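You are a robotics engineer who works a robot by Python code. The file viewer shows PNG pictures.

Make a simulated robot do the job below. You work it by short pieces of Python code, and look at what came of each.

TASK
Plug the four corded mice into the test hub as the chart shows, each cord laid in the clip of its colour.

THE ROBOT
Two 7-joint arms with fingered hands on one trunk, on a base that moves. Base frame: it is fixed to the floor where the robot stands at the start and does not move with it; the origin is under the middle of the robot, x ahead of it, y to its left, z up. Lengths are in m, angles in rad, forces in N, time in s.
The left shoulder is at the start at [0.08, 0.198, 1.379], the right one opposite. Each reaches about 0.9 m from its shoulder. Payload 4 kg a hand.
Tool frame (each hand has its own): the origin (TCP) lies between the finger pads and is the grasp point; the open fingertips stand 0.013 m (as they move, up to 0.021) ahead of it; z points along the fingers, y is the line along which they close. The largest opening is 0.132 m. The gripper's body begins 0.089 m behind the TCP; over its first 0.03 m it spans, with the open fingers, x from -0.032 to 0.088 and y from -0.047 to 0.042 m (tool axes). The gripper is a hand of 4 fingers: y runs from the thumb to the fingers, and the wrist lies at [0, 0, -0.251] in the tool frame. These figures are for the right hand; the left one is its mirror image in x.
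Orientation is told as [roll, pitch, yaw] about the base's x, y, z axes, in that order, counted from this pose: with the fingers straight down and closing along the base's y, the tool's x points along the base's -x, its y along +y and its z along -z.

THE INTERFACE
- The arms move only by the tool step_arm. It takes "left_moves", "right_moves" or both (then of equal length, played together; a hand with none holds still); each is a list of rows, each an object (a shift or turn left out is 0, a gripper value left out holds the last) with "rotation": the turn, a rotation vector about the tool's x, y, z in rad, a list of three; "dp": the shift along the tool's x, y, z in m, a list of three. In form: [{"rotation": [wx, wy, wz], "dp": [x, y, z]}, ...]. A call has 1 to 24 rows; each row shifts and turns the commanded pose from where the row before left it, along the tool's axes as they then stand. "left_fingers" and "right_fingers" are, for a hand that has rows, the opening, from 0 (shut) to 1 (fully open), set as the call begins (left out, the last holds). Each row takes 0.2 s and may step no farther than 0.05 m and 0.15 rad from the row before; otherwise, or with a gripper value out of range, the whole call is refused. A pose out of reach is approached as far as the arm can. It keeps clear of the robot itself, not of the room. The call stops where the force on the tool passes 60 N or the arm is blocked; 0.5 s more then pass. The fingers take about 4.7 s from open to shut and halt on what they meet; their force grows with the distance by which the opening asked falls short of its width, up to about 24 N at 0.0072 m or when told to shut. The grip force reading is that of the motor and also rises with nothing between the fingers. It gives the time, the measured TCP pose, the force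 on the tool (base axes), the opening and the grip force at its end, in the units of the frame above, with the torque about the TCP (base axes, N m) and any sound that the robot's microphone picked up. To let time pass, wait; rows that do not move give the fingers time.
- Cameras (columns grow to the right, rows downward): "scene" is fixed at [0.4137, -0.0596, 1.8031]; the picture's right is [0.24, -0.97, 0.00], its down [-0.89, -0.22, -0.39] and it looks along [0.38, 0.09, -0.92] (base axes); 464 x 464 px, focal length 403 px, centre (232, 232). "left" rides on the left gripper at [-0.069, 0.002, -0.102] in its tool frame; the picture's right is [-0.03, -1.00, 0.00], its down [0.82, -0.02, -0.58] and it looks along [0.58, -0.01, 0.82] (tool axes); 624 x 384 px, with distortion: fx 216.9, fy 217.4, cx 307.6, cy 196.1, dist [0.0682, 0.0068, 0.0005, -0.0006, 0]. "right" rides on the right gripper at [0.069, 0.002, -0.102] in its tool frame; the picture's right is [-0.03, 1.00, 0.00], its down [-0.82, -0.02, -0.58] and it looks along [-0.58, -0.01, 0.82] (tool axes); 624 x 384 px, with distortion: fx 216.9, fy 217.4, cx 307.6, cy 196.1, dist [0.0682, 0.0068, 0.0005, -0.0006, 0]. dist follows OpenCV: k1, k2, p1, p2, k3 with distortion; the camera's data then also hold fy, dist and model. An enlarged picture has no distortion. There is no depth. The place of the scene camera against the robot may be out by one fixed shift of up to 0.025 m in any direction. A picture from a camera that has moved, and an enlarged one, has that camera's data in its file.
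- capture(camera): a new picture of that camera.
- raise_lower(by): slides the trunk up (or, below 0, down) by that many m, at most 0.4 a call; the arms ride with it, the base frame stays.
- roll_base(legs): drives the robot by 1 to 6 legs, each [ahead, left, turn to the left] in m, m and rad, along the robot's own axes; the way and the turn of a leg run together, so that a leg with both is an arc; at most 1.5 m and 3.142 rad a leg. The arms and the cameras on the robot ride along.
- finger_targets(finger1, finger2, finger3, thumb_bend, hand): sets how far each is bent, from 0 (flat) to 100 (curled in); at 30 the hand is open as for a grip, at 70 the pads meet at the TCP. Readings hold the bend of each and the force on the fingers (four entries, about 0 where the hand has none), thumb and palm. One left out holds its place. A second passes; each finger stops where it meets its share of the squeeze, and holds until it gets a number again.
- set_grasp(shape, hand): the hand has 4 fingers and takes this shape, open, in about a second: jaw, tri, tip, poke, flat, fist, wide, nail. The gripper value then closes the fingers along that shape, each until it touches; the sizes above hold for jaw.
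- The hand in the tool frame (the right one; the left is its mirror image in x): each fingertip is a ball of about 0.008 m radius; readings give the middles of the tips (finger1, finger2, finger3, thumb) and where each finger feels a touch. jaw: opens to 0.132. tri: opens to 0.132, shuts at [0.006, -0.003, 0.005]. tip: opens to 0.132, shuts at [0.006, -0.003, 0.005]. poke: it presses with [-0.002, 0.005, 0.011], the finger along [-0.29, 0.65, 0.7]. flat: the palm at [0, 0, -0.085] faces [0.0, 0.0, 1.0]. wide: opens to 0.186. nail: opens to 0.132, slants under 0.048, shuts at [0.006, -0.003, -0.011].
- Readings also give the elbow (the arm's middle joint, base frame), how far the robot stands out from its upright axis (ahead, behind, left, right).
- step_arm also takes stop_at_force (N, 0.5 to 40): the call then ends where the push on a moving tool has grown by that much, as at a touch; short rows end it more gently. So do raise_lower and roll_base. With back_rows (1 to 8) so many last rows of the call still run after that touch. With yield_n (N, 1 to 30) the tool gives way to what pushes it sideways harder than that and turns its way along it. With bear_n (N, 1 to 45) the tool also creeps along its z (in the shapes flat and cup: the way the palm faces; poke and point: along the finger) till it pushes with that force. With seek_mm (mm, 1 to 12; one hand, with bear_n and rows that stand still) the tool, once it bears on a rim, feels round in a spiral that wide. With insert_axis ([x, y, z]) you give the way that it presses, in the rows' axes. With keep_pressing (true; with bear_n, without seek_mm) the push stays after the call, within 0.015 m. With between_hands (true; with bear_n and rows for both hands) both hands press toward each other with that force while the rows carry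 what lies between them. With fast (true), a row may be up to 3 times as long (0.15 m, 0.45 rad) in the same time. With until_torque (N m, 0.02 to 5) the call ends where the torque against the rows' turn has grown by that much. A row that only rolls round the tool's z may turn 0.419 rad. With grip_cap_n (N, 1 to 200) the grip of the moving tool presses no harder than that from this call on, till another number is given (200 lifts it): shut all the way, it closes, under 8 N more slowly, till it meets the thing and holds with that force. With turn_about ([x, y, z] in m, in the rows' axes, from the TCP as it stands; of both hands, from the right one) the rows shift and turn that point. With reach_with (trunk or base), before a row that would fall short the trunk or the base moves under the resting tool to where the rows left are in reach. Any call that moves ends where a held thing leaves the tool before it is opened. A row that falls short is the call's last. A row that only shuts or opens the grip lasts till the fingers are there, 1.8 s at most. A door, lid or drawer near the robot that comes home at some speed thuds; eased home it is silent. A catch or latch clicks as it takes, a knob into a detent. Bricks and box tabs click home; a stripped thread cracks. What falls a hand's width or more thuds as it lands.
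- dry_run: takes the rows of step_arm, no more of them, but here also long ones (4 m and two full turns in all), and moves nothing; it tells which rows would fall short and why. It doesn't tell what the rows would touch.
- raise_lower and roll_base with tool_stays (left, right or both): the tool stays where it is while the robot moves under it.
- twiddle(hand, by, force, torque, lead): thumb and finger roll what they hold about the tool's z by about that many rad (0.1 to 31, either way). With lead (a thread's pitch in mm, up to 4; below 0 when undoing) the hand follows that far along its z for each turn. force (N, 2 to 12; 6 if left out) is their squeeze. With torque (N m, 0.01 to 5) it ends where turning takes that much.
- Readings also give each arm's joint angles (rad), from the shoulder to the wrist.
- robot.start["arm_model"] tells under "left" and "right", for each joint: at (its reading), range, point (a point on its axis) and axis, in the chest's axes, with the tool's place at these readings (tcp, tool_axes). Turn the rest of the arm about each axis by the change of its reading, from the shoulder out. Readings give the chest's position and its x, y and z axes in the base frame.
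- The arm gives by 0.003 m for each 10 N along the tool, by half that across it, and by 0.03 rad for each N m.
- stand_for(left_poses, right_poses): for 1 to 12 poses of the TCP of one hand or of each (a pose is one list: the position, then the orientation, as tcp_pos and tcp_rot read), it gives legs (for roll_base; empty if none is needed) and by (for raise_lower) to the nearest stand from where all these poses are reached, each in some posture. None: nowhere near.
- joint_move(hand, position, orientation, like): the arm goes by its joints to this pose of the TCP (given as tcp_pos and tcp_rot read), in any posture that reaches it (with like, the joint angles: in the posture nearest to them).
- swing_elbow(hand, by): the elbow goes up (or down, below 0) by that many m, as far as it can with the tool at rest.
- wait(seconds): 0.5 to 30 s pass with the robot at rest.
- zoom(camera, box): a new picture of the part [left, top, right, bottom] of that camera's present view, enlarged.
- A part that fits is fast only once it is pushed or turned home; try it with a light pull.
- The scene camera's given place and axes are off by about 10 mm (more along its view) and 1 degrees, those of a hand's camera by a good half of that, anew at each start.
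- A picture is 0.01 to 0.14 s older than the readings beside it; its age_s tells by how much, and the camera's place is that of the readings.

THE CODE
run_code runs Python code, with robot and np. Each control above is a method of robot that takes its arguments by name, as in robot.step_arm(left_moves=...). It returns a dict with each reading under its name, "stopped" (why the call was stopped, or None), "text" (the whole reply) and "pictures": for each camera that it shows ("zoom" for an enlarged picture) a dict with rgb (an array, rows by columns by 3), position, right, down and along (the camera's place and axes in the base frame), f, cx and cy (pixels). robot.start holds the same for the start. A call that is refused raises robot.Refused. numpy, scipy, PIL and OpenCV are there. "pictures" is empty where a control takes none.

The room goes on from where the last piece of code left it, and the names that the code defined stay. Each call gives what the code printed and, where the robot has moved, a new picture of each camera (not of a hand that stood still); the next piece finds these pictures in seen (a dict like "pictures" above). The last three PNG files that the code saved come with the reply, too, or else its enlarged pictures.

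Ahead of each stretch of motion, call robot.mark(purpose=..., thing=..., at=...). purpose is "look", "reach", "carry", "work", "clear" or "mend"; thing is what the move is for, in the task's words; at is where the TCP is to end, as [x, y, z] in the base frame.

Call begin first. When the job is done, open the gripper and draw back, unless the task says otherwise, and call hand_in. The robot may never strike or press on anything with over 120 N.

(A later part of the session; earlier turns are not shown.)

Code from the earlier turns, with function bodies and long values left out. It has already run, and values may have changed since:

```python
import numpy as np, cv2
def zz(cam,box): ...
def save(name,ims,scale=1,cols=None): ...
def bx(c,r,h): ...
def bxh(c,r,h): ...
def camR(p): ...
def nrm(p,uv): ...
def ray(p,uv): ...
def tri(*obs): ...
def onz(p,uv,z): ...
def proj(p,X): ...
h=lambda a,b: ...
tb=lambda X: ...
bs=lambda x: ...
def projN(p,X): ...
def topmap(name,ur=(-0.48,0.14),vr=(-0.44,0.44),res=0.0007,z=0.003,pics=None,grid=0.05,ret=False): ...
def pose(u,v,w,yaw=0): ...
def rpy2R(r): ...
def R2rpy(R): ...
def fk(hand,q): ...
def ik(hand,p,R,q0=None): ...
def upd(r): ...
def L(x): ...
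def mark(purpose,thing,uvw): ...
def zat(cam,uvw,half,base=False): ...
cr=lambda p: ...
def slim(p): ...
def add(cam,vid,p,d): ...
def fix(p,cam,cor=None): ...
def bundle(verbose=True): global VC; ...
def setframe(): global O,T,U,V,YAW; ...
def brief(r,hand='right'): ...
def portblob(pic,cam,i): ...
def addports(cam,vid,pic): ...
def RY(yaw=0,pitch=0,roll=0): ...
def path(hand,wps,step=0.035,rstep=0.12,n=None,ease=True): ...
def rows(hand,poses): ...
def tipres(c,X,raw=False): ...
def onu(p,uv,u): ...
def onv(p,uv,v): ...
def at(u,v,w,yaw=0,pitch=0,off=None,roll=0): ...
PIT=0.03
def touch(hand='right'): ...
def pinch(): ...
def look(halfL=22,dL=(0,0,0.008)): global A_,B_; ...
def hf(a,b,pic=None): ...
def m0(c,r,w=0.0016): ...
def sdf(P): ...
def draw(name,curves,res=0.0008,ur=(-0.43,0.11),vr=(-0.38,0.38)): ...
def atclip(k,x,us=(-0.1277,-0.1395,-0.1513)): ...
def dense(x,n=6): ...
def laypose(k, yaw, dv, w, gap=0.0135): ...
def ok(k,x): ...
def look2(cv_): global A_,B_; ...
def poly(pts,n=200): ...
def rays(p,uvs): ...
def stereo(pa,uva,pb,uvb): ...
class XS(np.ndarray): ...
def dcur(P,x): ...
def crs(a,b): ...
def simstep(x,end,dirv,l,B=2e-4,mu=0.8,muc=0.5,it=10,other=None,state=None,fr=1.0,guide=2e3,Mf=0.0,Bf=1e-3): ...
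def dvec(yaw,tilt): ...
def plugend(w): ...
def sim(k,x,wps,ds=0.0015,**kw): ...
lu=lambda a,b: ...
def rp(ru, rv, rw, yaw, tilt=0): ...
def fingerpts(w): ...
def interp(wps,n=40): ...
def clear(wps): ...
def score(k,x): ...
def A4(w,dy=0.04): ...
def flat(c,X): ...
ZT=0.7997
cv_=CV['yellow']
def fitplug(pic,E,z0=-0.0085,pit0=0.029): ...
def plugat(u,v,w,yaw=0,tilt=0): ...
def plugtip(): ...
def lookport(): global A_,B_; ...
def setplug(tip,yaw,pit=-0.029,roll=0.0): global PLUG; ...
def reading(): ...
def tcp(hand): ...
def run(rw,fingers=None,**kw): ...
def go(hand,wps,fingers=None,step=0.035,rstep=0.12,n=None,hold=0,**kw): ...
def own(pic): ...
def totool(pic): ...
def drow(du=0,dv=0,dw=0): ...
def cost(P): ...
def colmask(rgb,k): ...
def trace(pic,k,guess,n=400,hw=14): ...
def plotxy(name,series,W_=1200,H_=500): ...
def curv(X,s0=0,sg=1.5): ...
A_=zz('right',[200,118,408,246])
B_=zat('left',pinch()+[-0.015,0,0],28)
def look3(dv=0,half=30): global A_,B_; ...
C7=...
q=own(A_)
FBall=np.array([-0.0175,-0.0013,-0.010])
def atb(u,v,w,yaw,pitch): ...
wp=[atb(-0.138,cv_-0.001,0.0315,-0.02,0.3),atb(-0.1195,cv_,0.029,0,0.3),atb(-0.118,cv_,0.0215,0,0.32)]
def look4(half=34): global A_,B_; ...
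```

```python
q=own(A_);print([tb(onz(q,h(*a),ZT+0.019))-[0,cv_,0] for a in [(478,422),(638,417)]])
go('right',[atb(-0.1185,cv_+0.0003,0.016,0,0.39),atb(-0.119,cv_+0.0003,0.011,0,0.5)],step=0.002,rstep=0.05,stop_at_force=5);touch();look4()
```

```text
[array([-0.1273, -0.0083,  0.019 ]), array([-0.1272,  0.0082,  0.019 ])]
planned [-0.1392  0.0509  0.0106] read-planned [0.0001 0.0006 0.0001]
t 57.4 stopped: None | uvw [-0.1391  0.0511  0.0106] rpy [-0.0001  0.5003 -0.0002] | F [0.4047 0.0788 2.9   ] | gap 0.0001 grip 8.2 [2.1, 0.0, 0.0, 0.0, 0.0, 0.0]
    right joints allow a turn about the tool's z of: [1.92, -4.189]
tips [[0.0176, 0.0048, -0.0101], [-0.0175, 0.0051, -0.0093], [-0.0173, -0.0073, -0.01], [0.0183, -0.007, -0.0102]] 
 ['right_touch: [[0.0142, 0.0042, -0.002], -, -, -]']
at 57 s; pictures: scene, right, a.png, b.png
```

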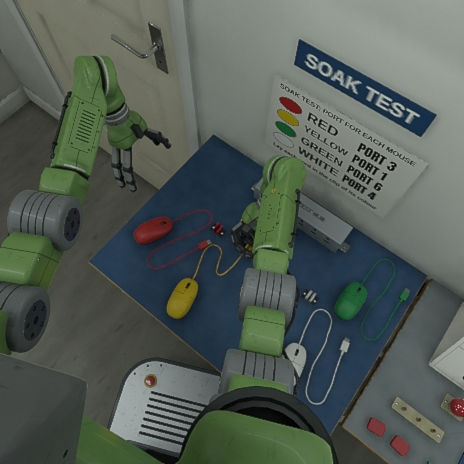

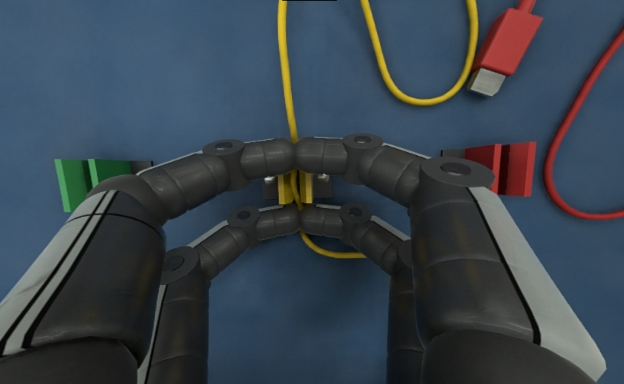

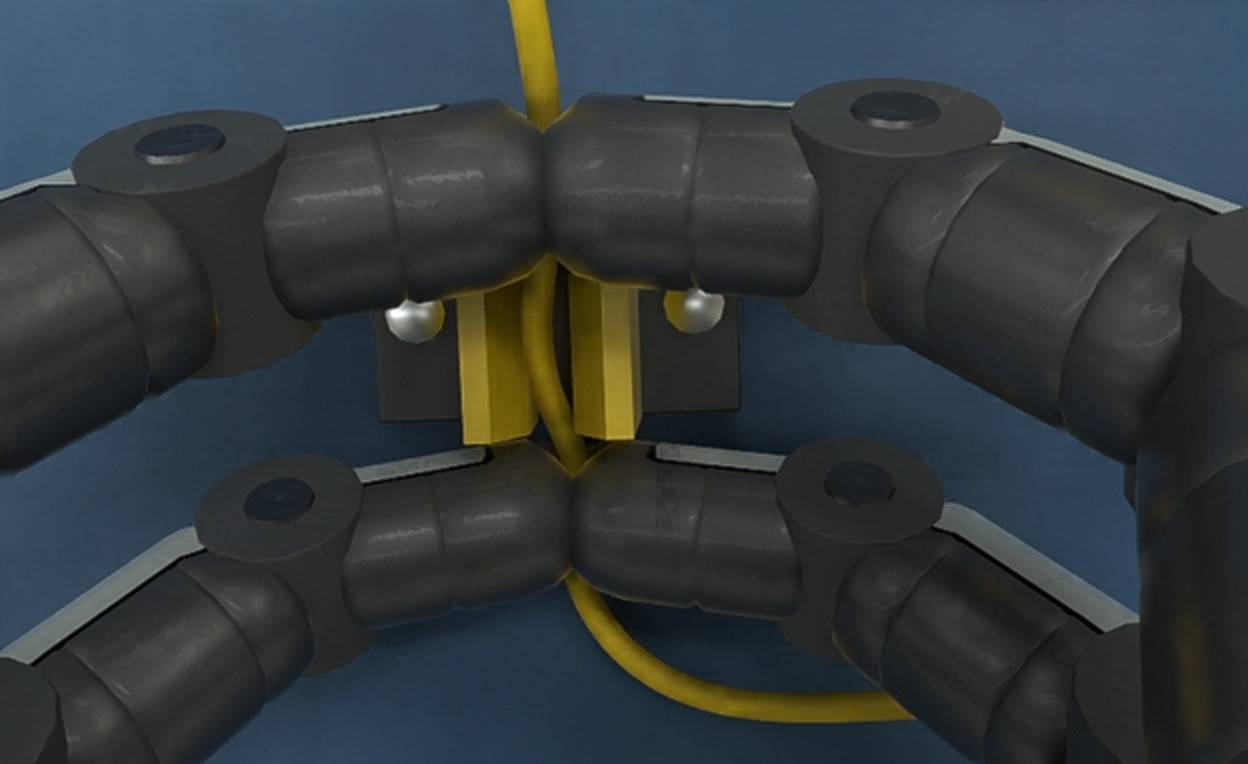

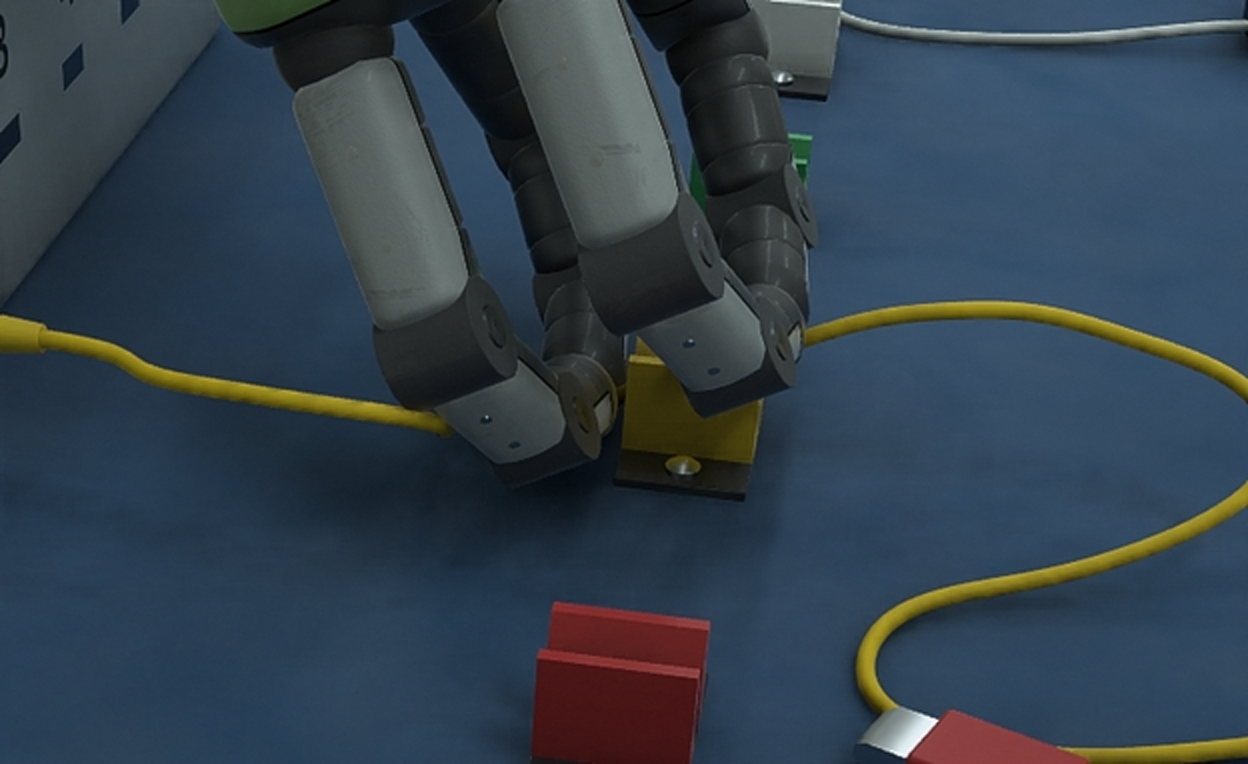

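```python
run([drow()]*4,fingers=0.008/0.132);touch();look4()
```

```text
planned [-0.1391  0.0511  0.0106] read-planned [-0.0001  0.      0.0002]
t 59.0 stopped: None | uvw [-0.1391  0.0511  0.0107] rpy [-0.0011  0.5001 -0.0003] | F [-0.2471 -0.8882 -0.3   ] | gap 0.009 grip 0.1 [0.0, 0.0, 0.0, 0.0, 0.1, 0.0]
    right joints allow a turn about the tool's z of: [1.92, -4.189]
tips [[0.0178, 0.0121, -0.0112], [-0.0182, 0.0119, -0.0115], [-0.0175, -0.0113, -0.0113], [0.0179, -0.0125, -0.0112]] 
 []
at 59 s; pictures: scene, right, a.png, b.png
```

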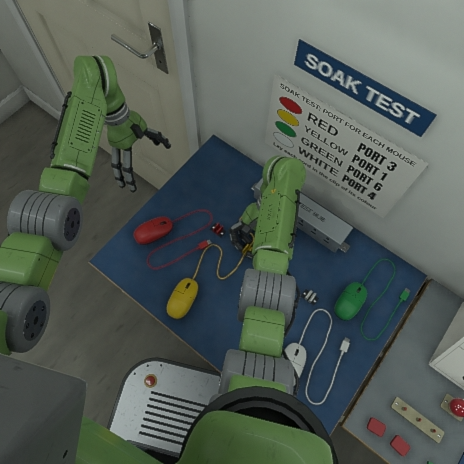

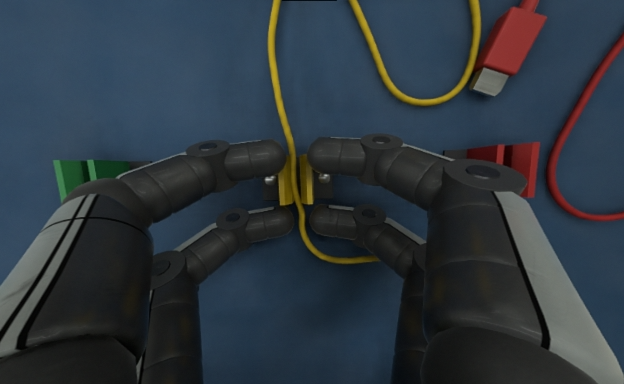

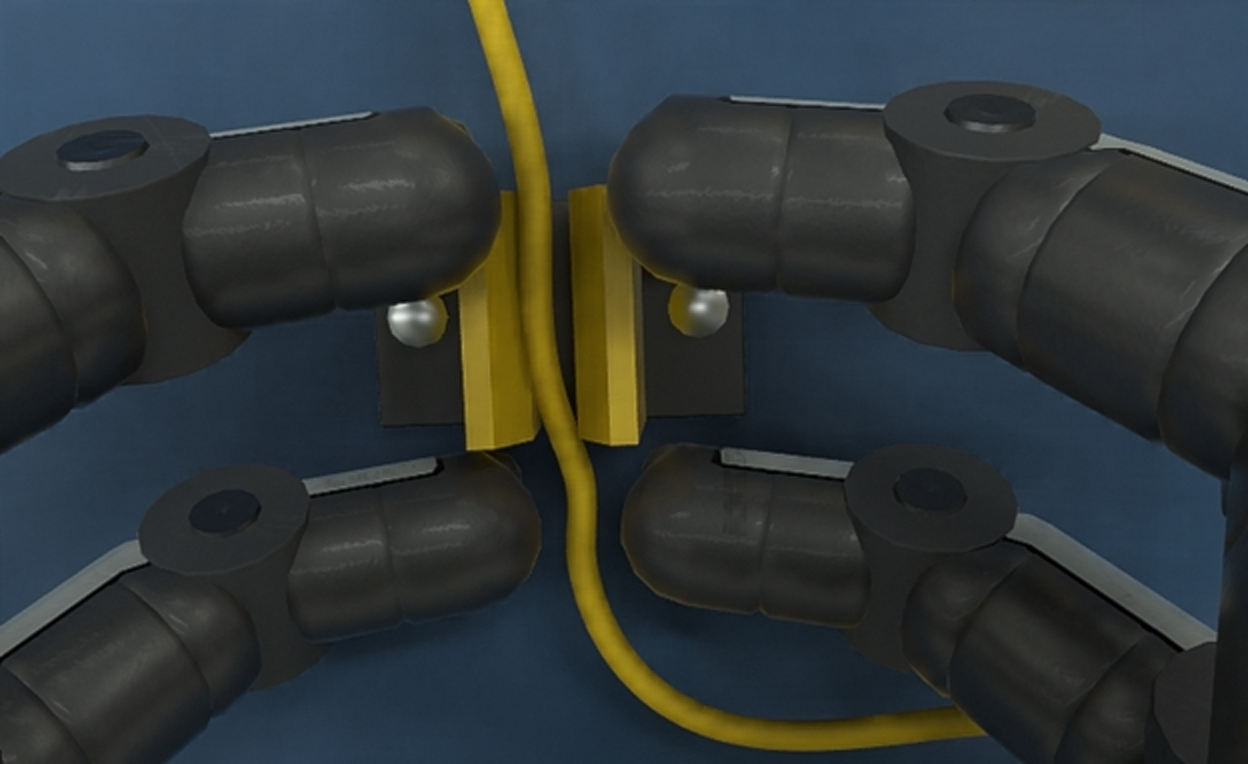

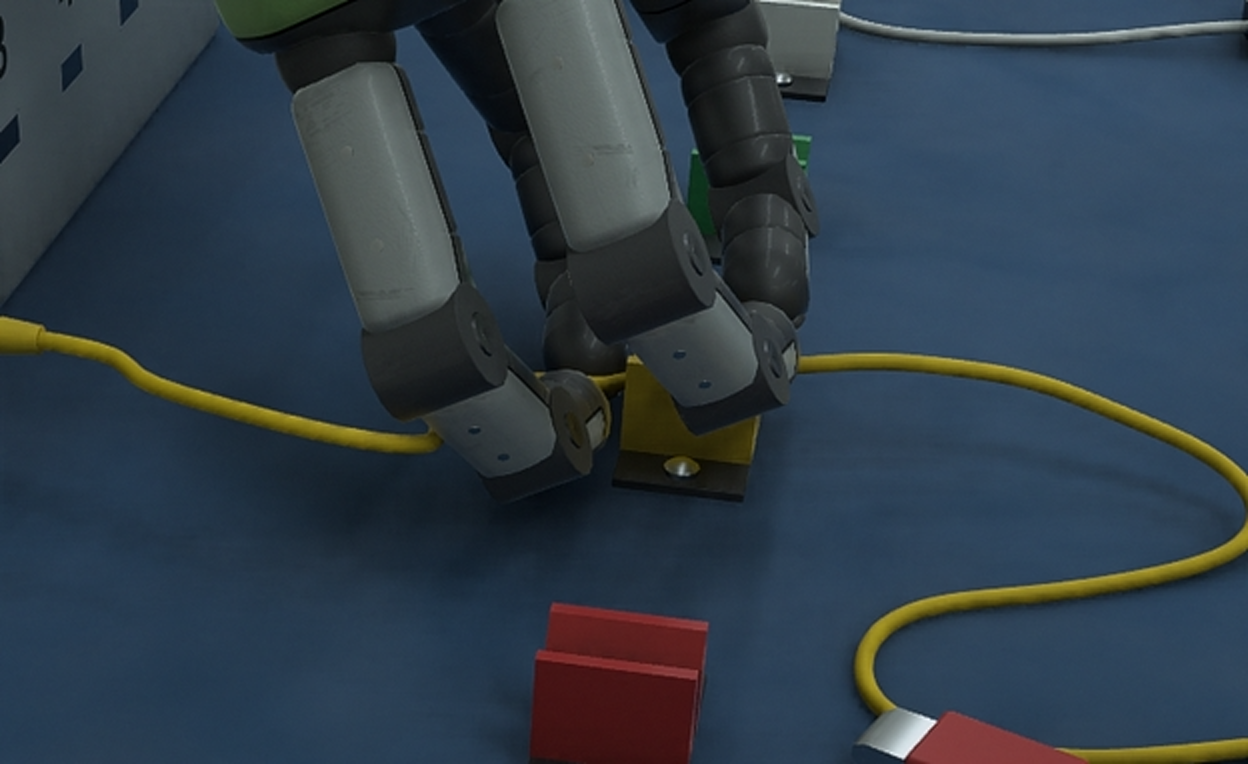

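```python
qa,qb=own(A_),fix(B_,'left')
print(stereo(qa,[h(*a) for a in [(488,5),(505,70),(520,120)]],qb,[hf(*a) for a in [(770,368),(805,364),(860,362),(930,365),(1000,374)]])-[0,cv_,0,0])
print([onv(qb,hf(*a),cv_+d) for a,d in [((622,380),0),((600,384),0.001),((540,380),0.001),((805,364),-0.003)]])
```

```text
[[-0.1682 -0.0039  0.02    0.    ]
 [-0.1625 -0.0026  0.0197  0.0001]
 [-0.158  -0.0015  0.0193  0.0001]]
[array([-0.1269,  0.0493,  0.0128]), array([-0.123 ,  0.0503,  0.012 ]), array([-0.1118,  0.0503,  0.0113]), array([-0.1598,  0.0463,  0.0189])]
at 59 s; pictures: none, as the robot has not moved
```

```python
robot.mark(purpose='work',thing='yellow cord down into the yellow clip',at=L(atb(-0.162,cv_,0.0095,0,0.1)[0]))
go('right',[atb(-0.1185,cv_-0.0005,0.022,0,0.33),atb(-0.124,cv_-0.001,0.03,0,0.2),atb(-0.155,cv_-0.002,0.03,0.07,0.08),atb(-0.162,cv_-0.0035,0.025,0.1,0.05)],step=0.008,rstep=0.08,fingers=0.013/0.132);touch()
A_=zz('right',[190,90,430,266]);B_=zat('left',[-0.16,cv_,0.015],34);save('a.png',[A_],scale=2);save('b.png',[B_['rgb'][::-1,::-1]],scale=2)
```

```text
planned [-0.18    0.0453  0.0159] read-planned [-0.0003  0.0001 -0.0007]
t 61.4 stopped: None | uvw [-0.1801  0.0453  0.0157] rpy [-0.0004  0.0495  0.101 ] | F [-0.0906 -0.0423  0.9   ] | gap 0.0122 grip 0.0 [0.0, 0.0, 0.1, 0.0, 0.0, 0.1]
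    right joints allow a turn about the tool's z of: [1.745, -4.538]
tips [[0.018, 0.0135, -0.0101], [-0.0182, 0.0145, -0.0114], [-0.0186, -0.0147, -0.0111], [0.0175, -0.0133, -0.0113]] 
 []
at 61 s; pictures: scene, right, a.png, b.png
```

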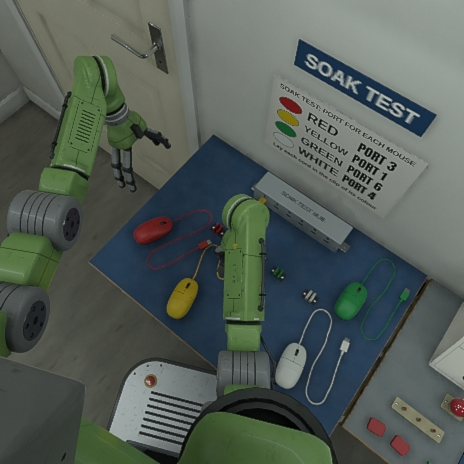

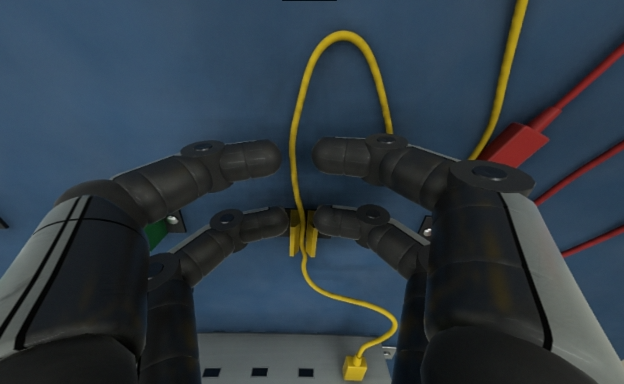

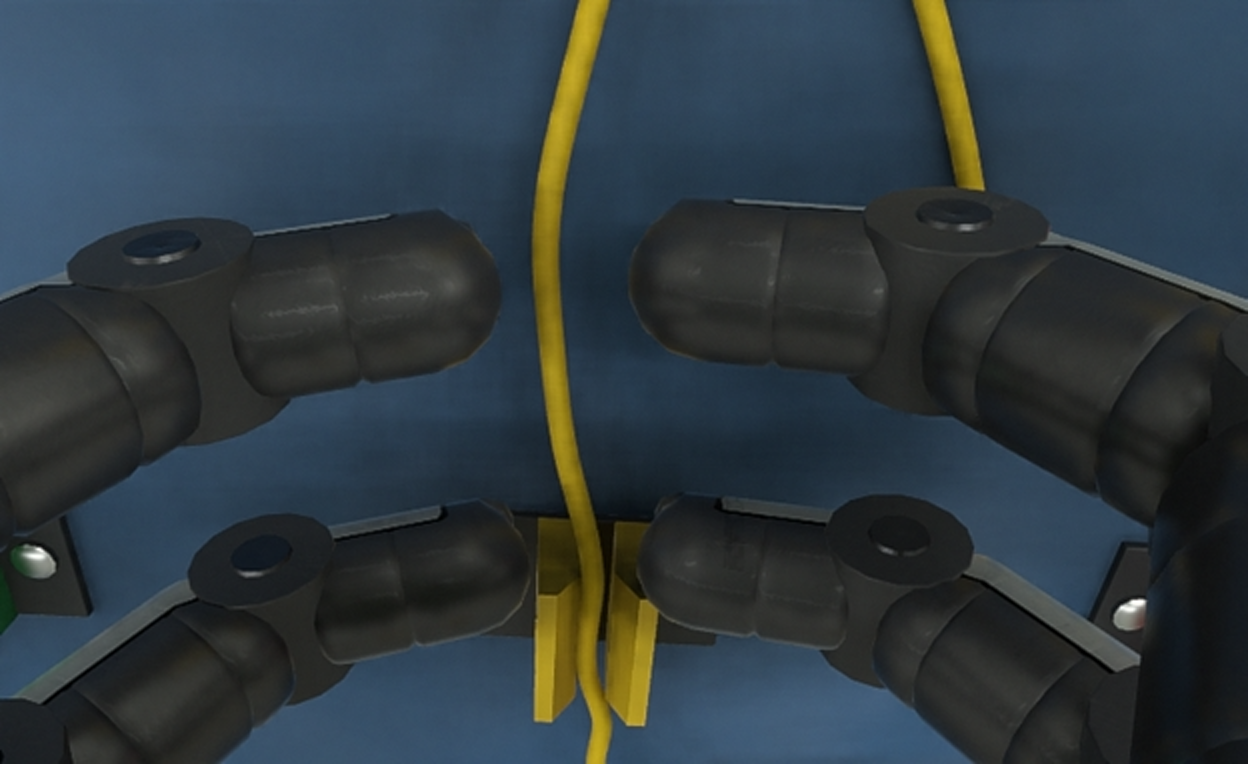

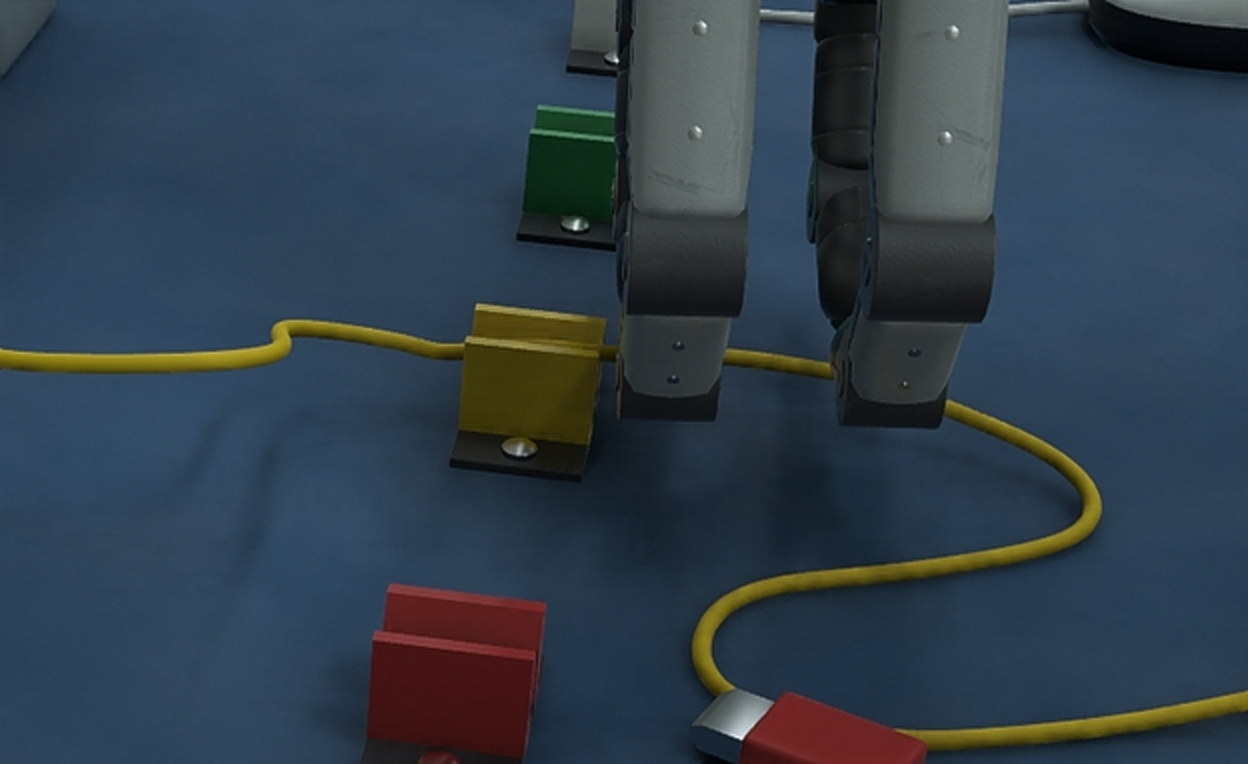

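```python
qa,qb=own(A_),fix(B_,'left')
print(stereo(qa,[h(*a) for a in [(572,480),(560,420),(552,360)]],qb,[hf(*a) for a in [(608,353),(730,357),(780,363),(830,371)]])-[0,cv_,0,0])
print(stereo(qa,[h(*a) for a in [(560,130),(575,60),(592,5)]],qb,[hf(*a) for a in [(830,371),(950,409),(1020,438),(1070,470),(1092,505)]])-[0,cv_,0,0])
print([onv(qb,hf(*a),cv_+d) for a,d in [((460,351),0),((608,353),-0.0008),((466,338),0.0056),((606,320),-0.008)]])
```

```text
[[-0.1679 -0.004   0.0176  0.    ]
 [-0.1762 -0.0058  0.017   0.    ]
 [-0.184  -0.007   0.0164  0.0001]]
[[-0.2096 -0.0071  0.0129  0.0001]
 [-0.2165 -0.0058  0.012   0.0001]
 [-0.2217 -0.0044  0.0113  0.0001]]
[array([-0.1267,  0.0493,  0.0146]), array([-0.1536,  0.0485,  0.0174]), array([-0.1282,  0.0549,  0.0201]), array([-0.1522,  0.0413,  0.0203])]
at 61 s; pictures: none, as the robot has not moved
```

```python
go('right',[atb(-0.162,cv_-0.003,0.021,0.1,-0.03)],n=2,hold=3,fingers=0,grip_cap_n=12);touch()
go('right',[atb(-0.1625,cv_-0.0005,0.015,0.03,0.04),atb(-0.1625,cv_,0.0095,0,0.08)],step=0.002,rstep=0.05,stop_at_force=6);touch()
A_=zz('right',[190,150,430,326]);B_=zat('left',[-0.14,cv_,0.015],34);save('a.png',[A_],scale=2);save('b.png',[B_['rgb'][::-1,::-1]],scale=2)
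```

```text
planned [-0.1792  0.0459  0.0105] read-planned [-0.0005 -0.0008 -0.0009]
t 62.9 stopped: None | uvw [-0.1794  0.0456  0.0102] rpy [-0.0008 -0.0297  0.1011] | F [-1.4682  0.3072  0.    ] | gap 0.0 grip 11.8 [0.1, 0.0, 0.0, 0.1, 0.0, 0.0]
    right joints allow a turn about the tool's z of: [1.745, -4.538]
tips [[0.0181, 0.0067, -0.0092], [-0.0175, 0.0067, -0.0094], [-0.0176, -0.006, -0.0073], [0.0179, -0.0048, -0.0086]] 
 []
planned [-0.1807  0.0506  0.0009] read-planned [-0.0001 -0.0005  0.0006]
t 64.5 stopped: None | uvw [-0.1808  0.0505  0.0011] rpy [-0.0003  0.0799  0.0002] | F [-0.5318  0.193   3.4   ] | gap 0.0 grip 11.8 [0.0, 0.0, 0.0, 0.0, 0.1, 0.1]
    right joints allow a turn about the tool's z of: [1.745, -4.538]
tips [[0.0181, 0.0067, -0.0092], [-0.0175, 0.0067, -0.0094], [-0.018, -0.0059, -0.0091], [0.018, -0.0047, -0.01]] 
 []
at 65 s; pictures: scene, right, a.png, b.png
```

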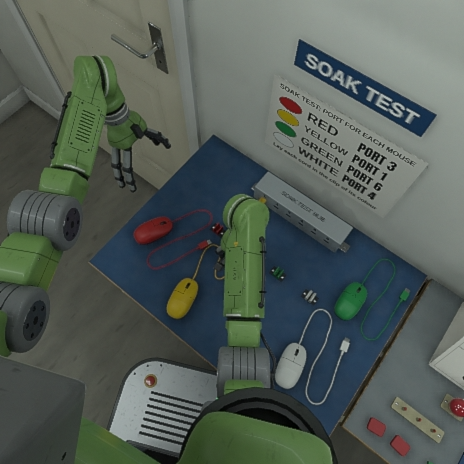

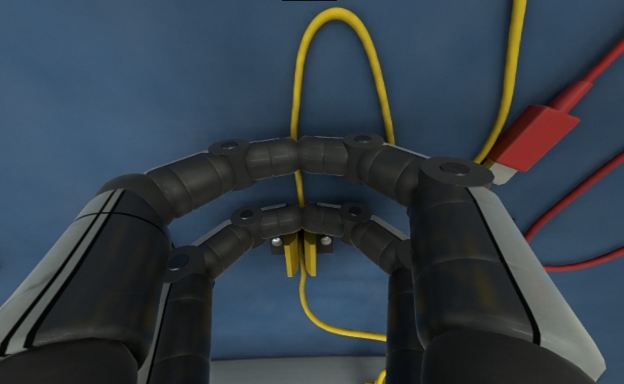

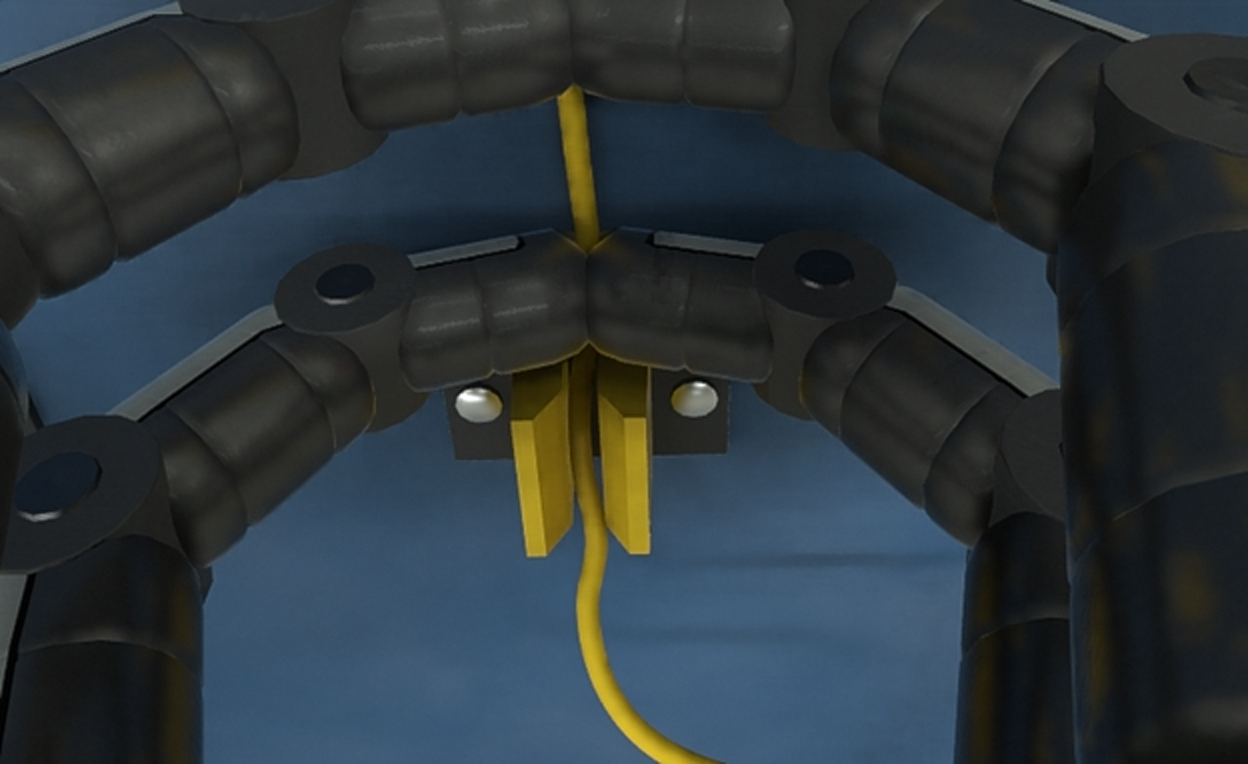

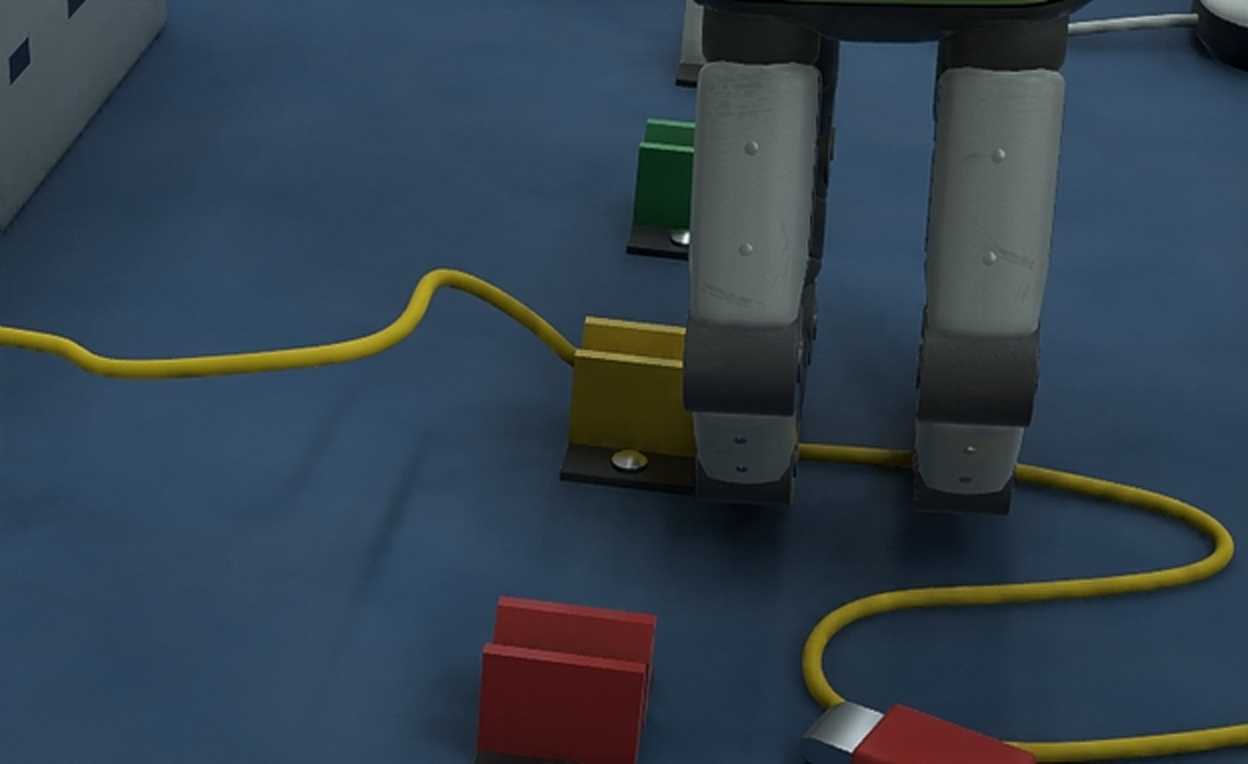

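```python
go('right',[atb(-0.1775,cv_-0.001,0.0105,0,0.08)],step=0.003,stop_at_force=5);touch()
def look5():
    global A_,B_
    A_=zz('right',[190,190,430,366]);B_=zat('left',[-0.13,cv_,0.015],34);save('a.png',[A_],scale=2);save('b.png',[B_['rgb'][::-1,::-1]],scale=2)
look5()
```

```text
planned [-0.1957  0.0496  0.0019] read-planned [ 0.0008 -0.0009 -0.0005]
t 68.4 stopped: None | uvw [-0.1955  0.0493  0.0018] rpy [-0.0001  0.0799  0.0003] | F [2.06   0.0798 2.1   ] | gap 0.0 grip 12.0 [0.0, 0.0, 0.1, 0.1, 0.0, 0.0]
    right joints allow a turn about the tool's z of: [1.571, -4.538]
tips [[0.0181, 0.0067, -0.0092], [-0.0175, 0.0067, -0.0094], [-0.0178, -0.0059, -0.0087], [0.018, -0.0047, -0.01]] 
 []
at 68 s; pictures: scene, right, a.png, b.png
```

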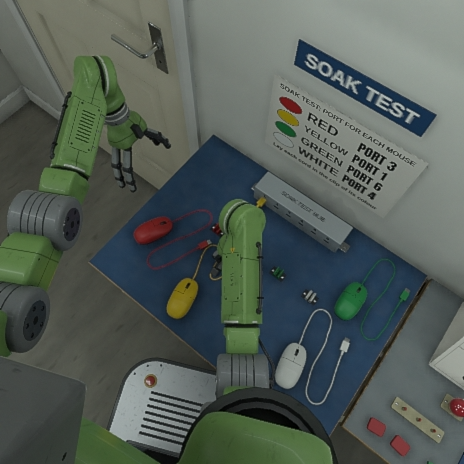

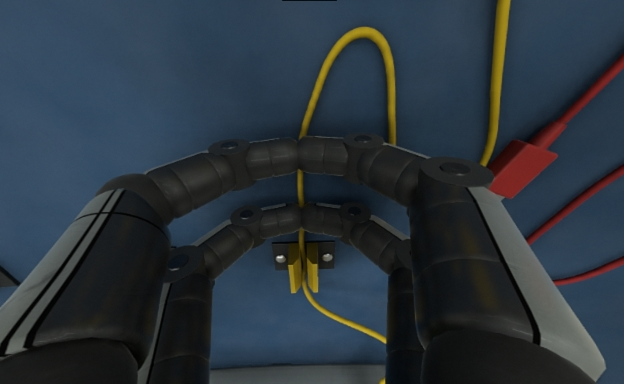

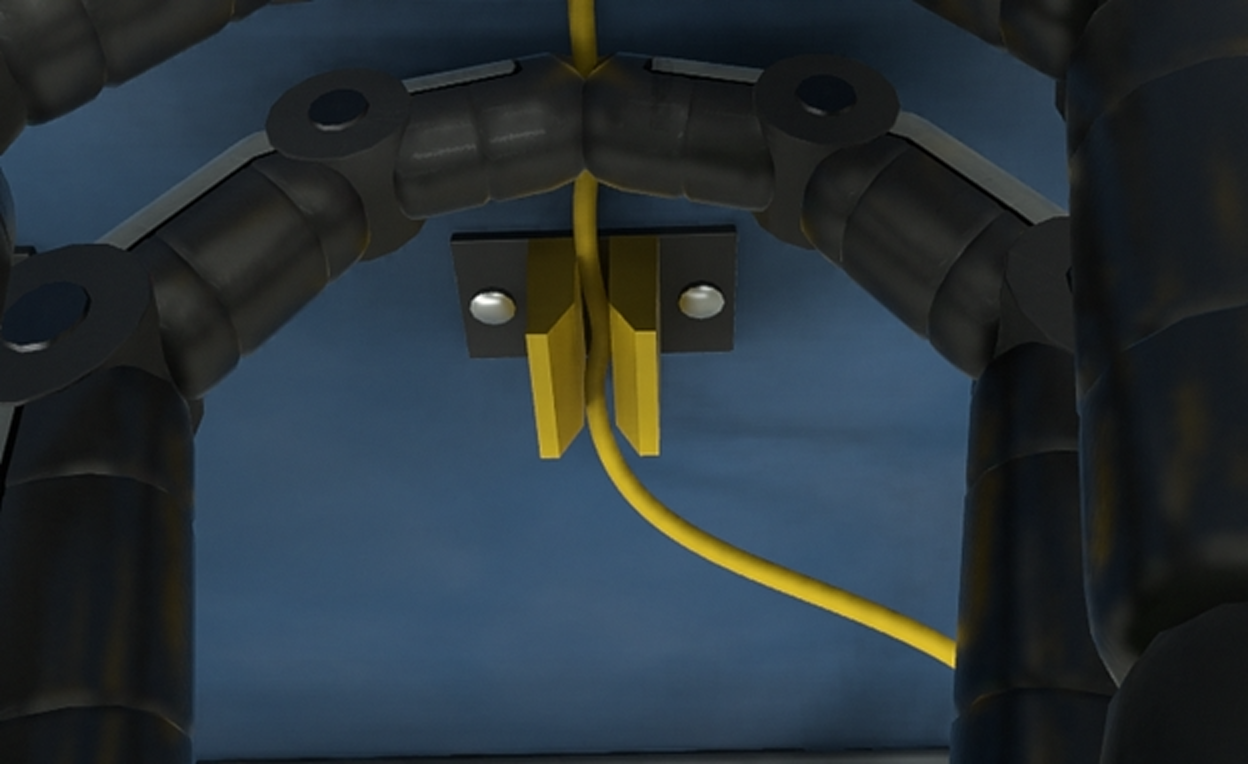

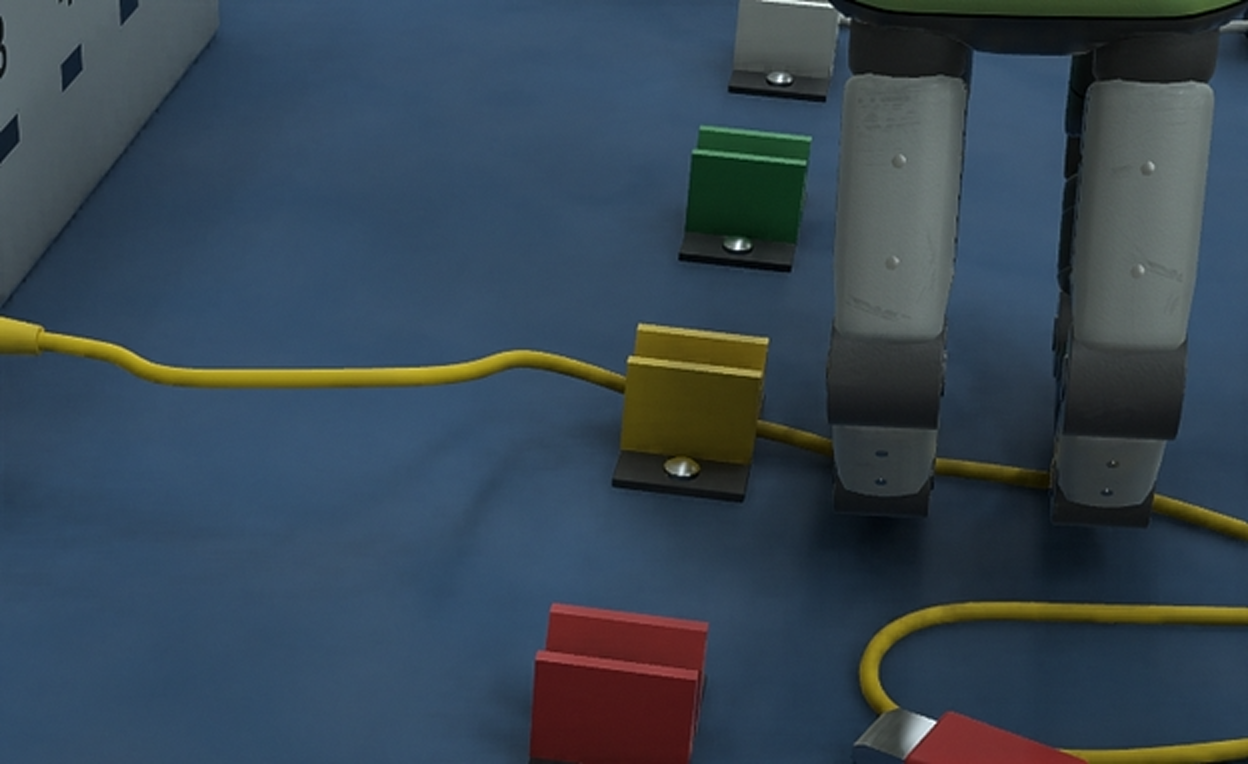

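```python
RBall=np.array([0.018,0.0,-0.010])
def atr(u,v,w,yaw,pitch): return at(u,v,w,yaw,pitch,RBall)
run([drow(0.0005)]+[drow()]*2,fingers=0.012/0.132)
robot.mark(purpose='work',thing='yellow cord down into the yellow clip',at=L(atr(-0.117,cv_,0.013,0,-0.15)[0]))
go('right',[atb(-0.172,cv_,0.028,0,0.04),atb(-0.15,cv_,0.036,0,0.0)],step=0.015)
go('right',[atb(-0.11,cv_,0.038,0,-0.1),atr(-0.1185,cv_,0.031,0,-0.15),atr(-0.117,cv_,0.026,0,-0.15)],step=0.015,fingers=0)
look4()
```

```text
planned [-0.195   0.0493  0.0018] read-planned [-0.0001 -0.0006 -0.0009]
t 71.8 stopped: None | uvw [-0.195   0.0491  0.0015] rpy [-0.0003  0.0804  0.0006] | F [-0.1989 -0.7553  0.4   ] | gap 0.012 grip 0.0 [0.0, 0.0, 0.0, 0.0, 0.0, 0.1]
    right joints allow a turn about the tool's z of: [1.571, -4.538]
planned [-0.1675  0.0506  0.026 ] read-planned [ 0.0006 -0.0003 -0.0007]
t 73.1 stopped: None | uvw [-0.1673  0.0505  0.0258] rpy [-0.0007 -0.0001  0.0005] | F [-0.3624 -0.1694 -0.7   ] | gap 0.0122 grip 0.1 [0.0, 0.0, 0.1, 0.1, 0.0, 0.1]
    right joints allow a turn about the tool's z of: [1.745, -4.538]
planned [-0.0977  0.0493  0.0188] read-planned [0.0012 0.0005 0.0009]
t 74.7 stopped: None | uvw [-0.0974  0.0494  0.0191] rpy [ 0.0002 -0.1495 -0.0001] | F [-1.2683 -0.5928 -0.1   ] | gap 0.0 grip 3.4 [0.0, 0.0, 0.1, 0.0, 0.1, 0.0]
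    right joints allow a turn about the tool's z of: [1.571, -4.538]
at 75 s; pictures: scene, right, a.png, b.png
```

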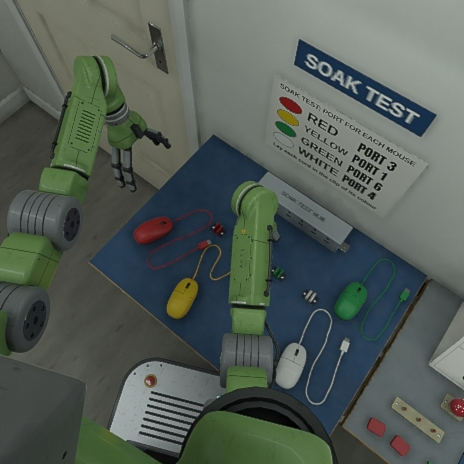

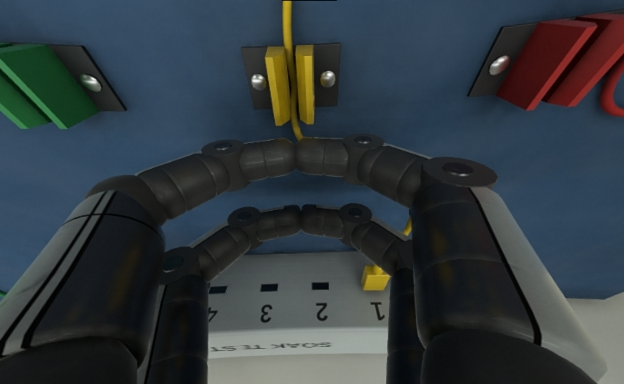

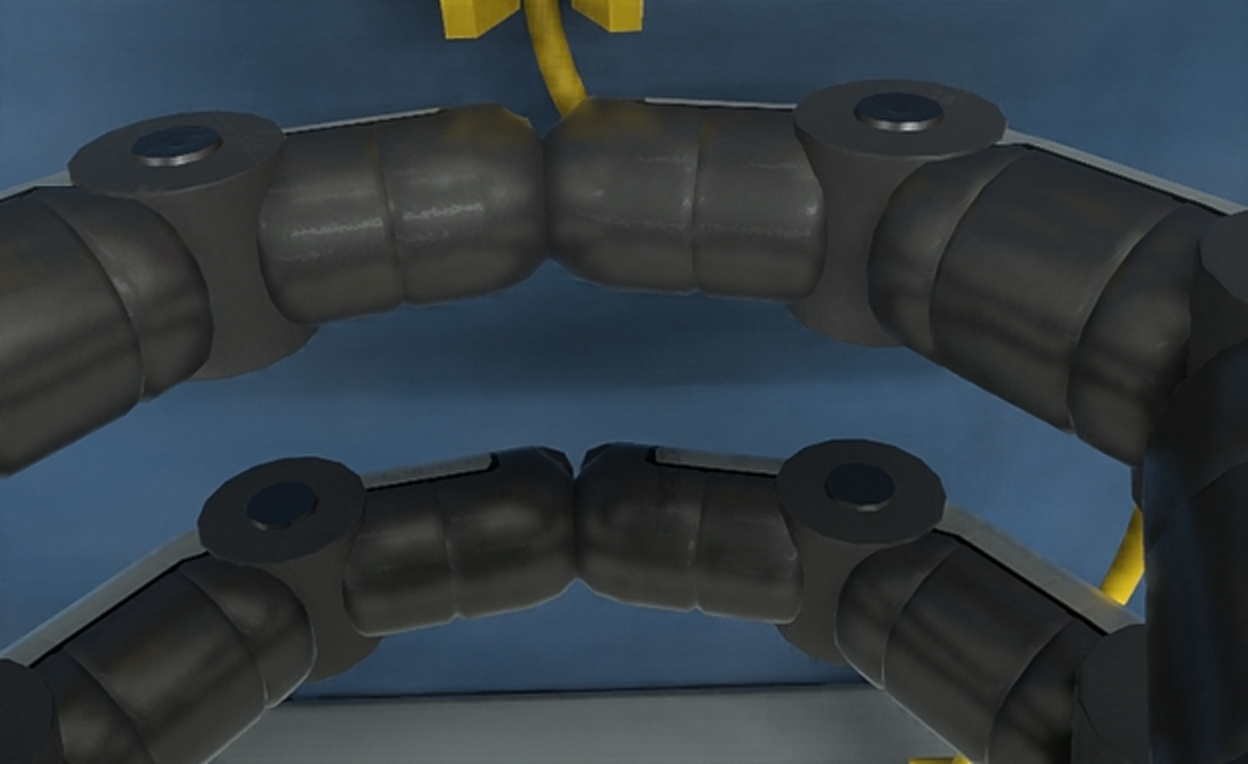

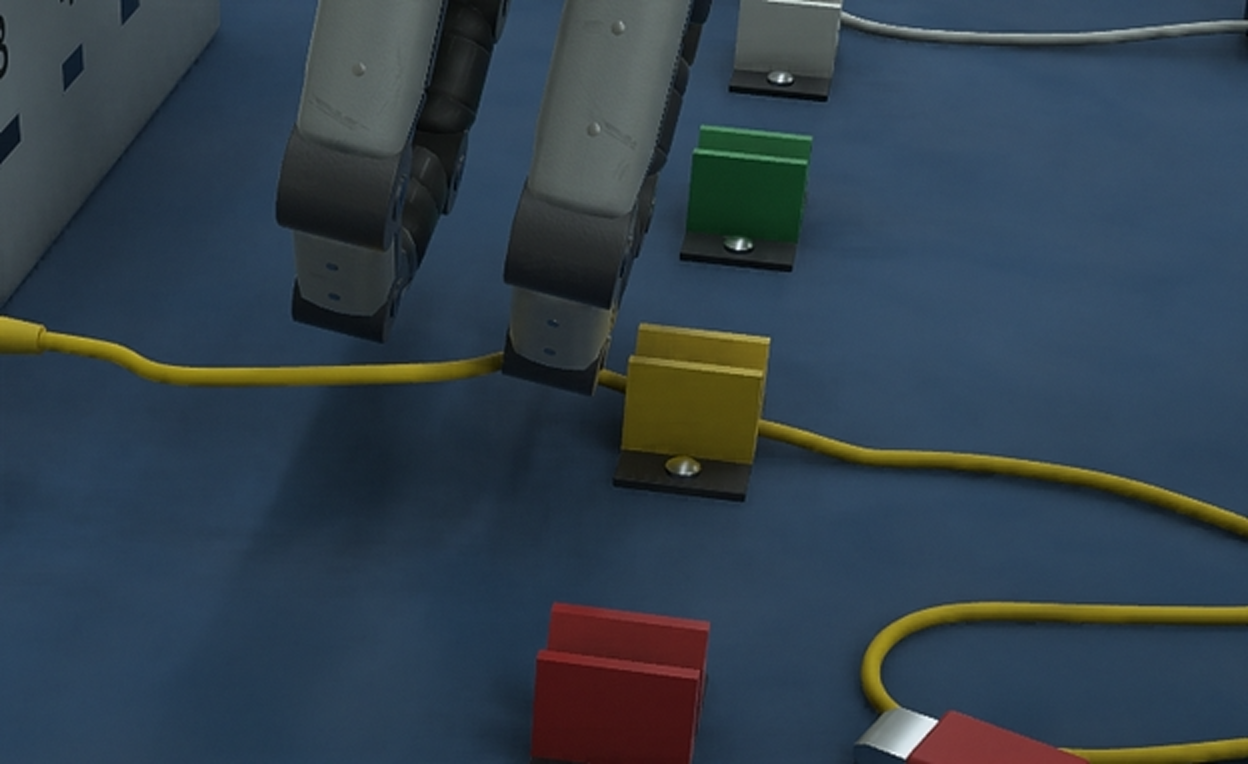

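```python
go('right',[atr(-0.1175,cv_+0.002,0.021,0,-0.15),atr(-0.1175,cv_+0.002,0.0115,0,-0.15)],step=0.0025,stop_at_force=6);touch()
save('c.png',[zat('left',[-0.13,cv_,0.015],34)['rgb'][::-1,::-1]],scale=2)
tg=at(-0.199,0.15,0.035,-0.4,PIT)
robot.mark(purpose='reach',thing='red mouse plug',at=L(at(-0.199,0.15,0.0,-0.4,PIT)[0]))
go('right',[atr(-0.1175,cv_+0.002,0.033,0,-0.12),at(-0.13,0.1,0.05,-0.2,0),tg],step=0.025,fingers=0.026/0.132)
A_=zz('right',[200,100,420,236]);B_=zat('left',[-0.13,cv_,0.015],34);save('a.png',[A_],scale=2);save('b.png',[B_['rgb'][::-1,::-1]],scale=2)
```

```text
planned [-0.0982  0.0513  0.0043] read-planned [-0.0005 -0.001  -0.0006]
t 76.5 stopped: None | uvw [-0.0984  0.051   0.0041] rpy [ 0.0001 -0.1493  0.0001] | F [ 0.5494  0.4776 -0.9   ] | gap 0.0 grip 12.5 [0.0, 0.0, 0.1, 0.0, 0.0, 0.1]
    right joints allow a turn about the tool's z of: [1.571, -4.712]
tips [[0.0185, 0.004, -0.0108], [-0.0181, 0.0048, -0.0108], [-0.0189, -0.0054, -0.0113], [0.0184, -0.007, -0.0108]] 
 []
planned [-0.2157  0.157   0.0325] read-planned [ 0.0004  0.0005 -0.0004]
t 78.9 stopped: None | uvw [-0.2155  0.1572  0.0324] rpy [ 0.0008  0.0289 -0.3993] | F [0.32 0.26 0.  ] | gap 0.0241 grip 0.0 [0.0, 0.1, 0.0, 0.0, 0.0, 0.1]
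    right joints allow a turn about the tool's z of: [1.047, -5.236]
at 79 s; pictures: scene, right, c.png, a.png, b.png
```

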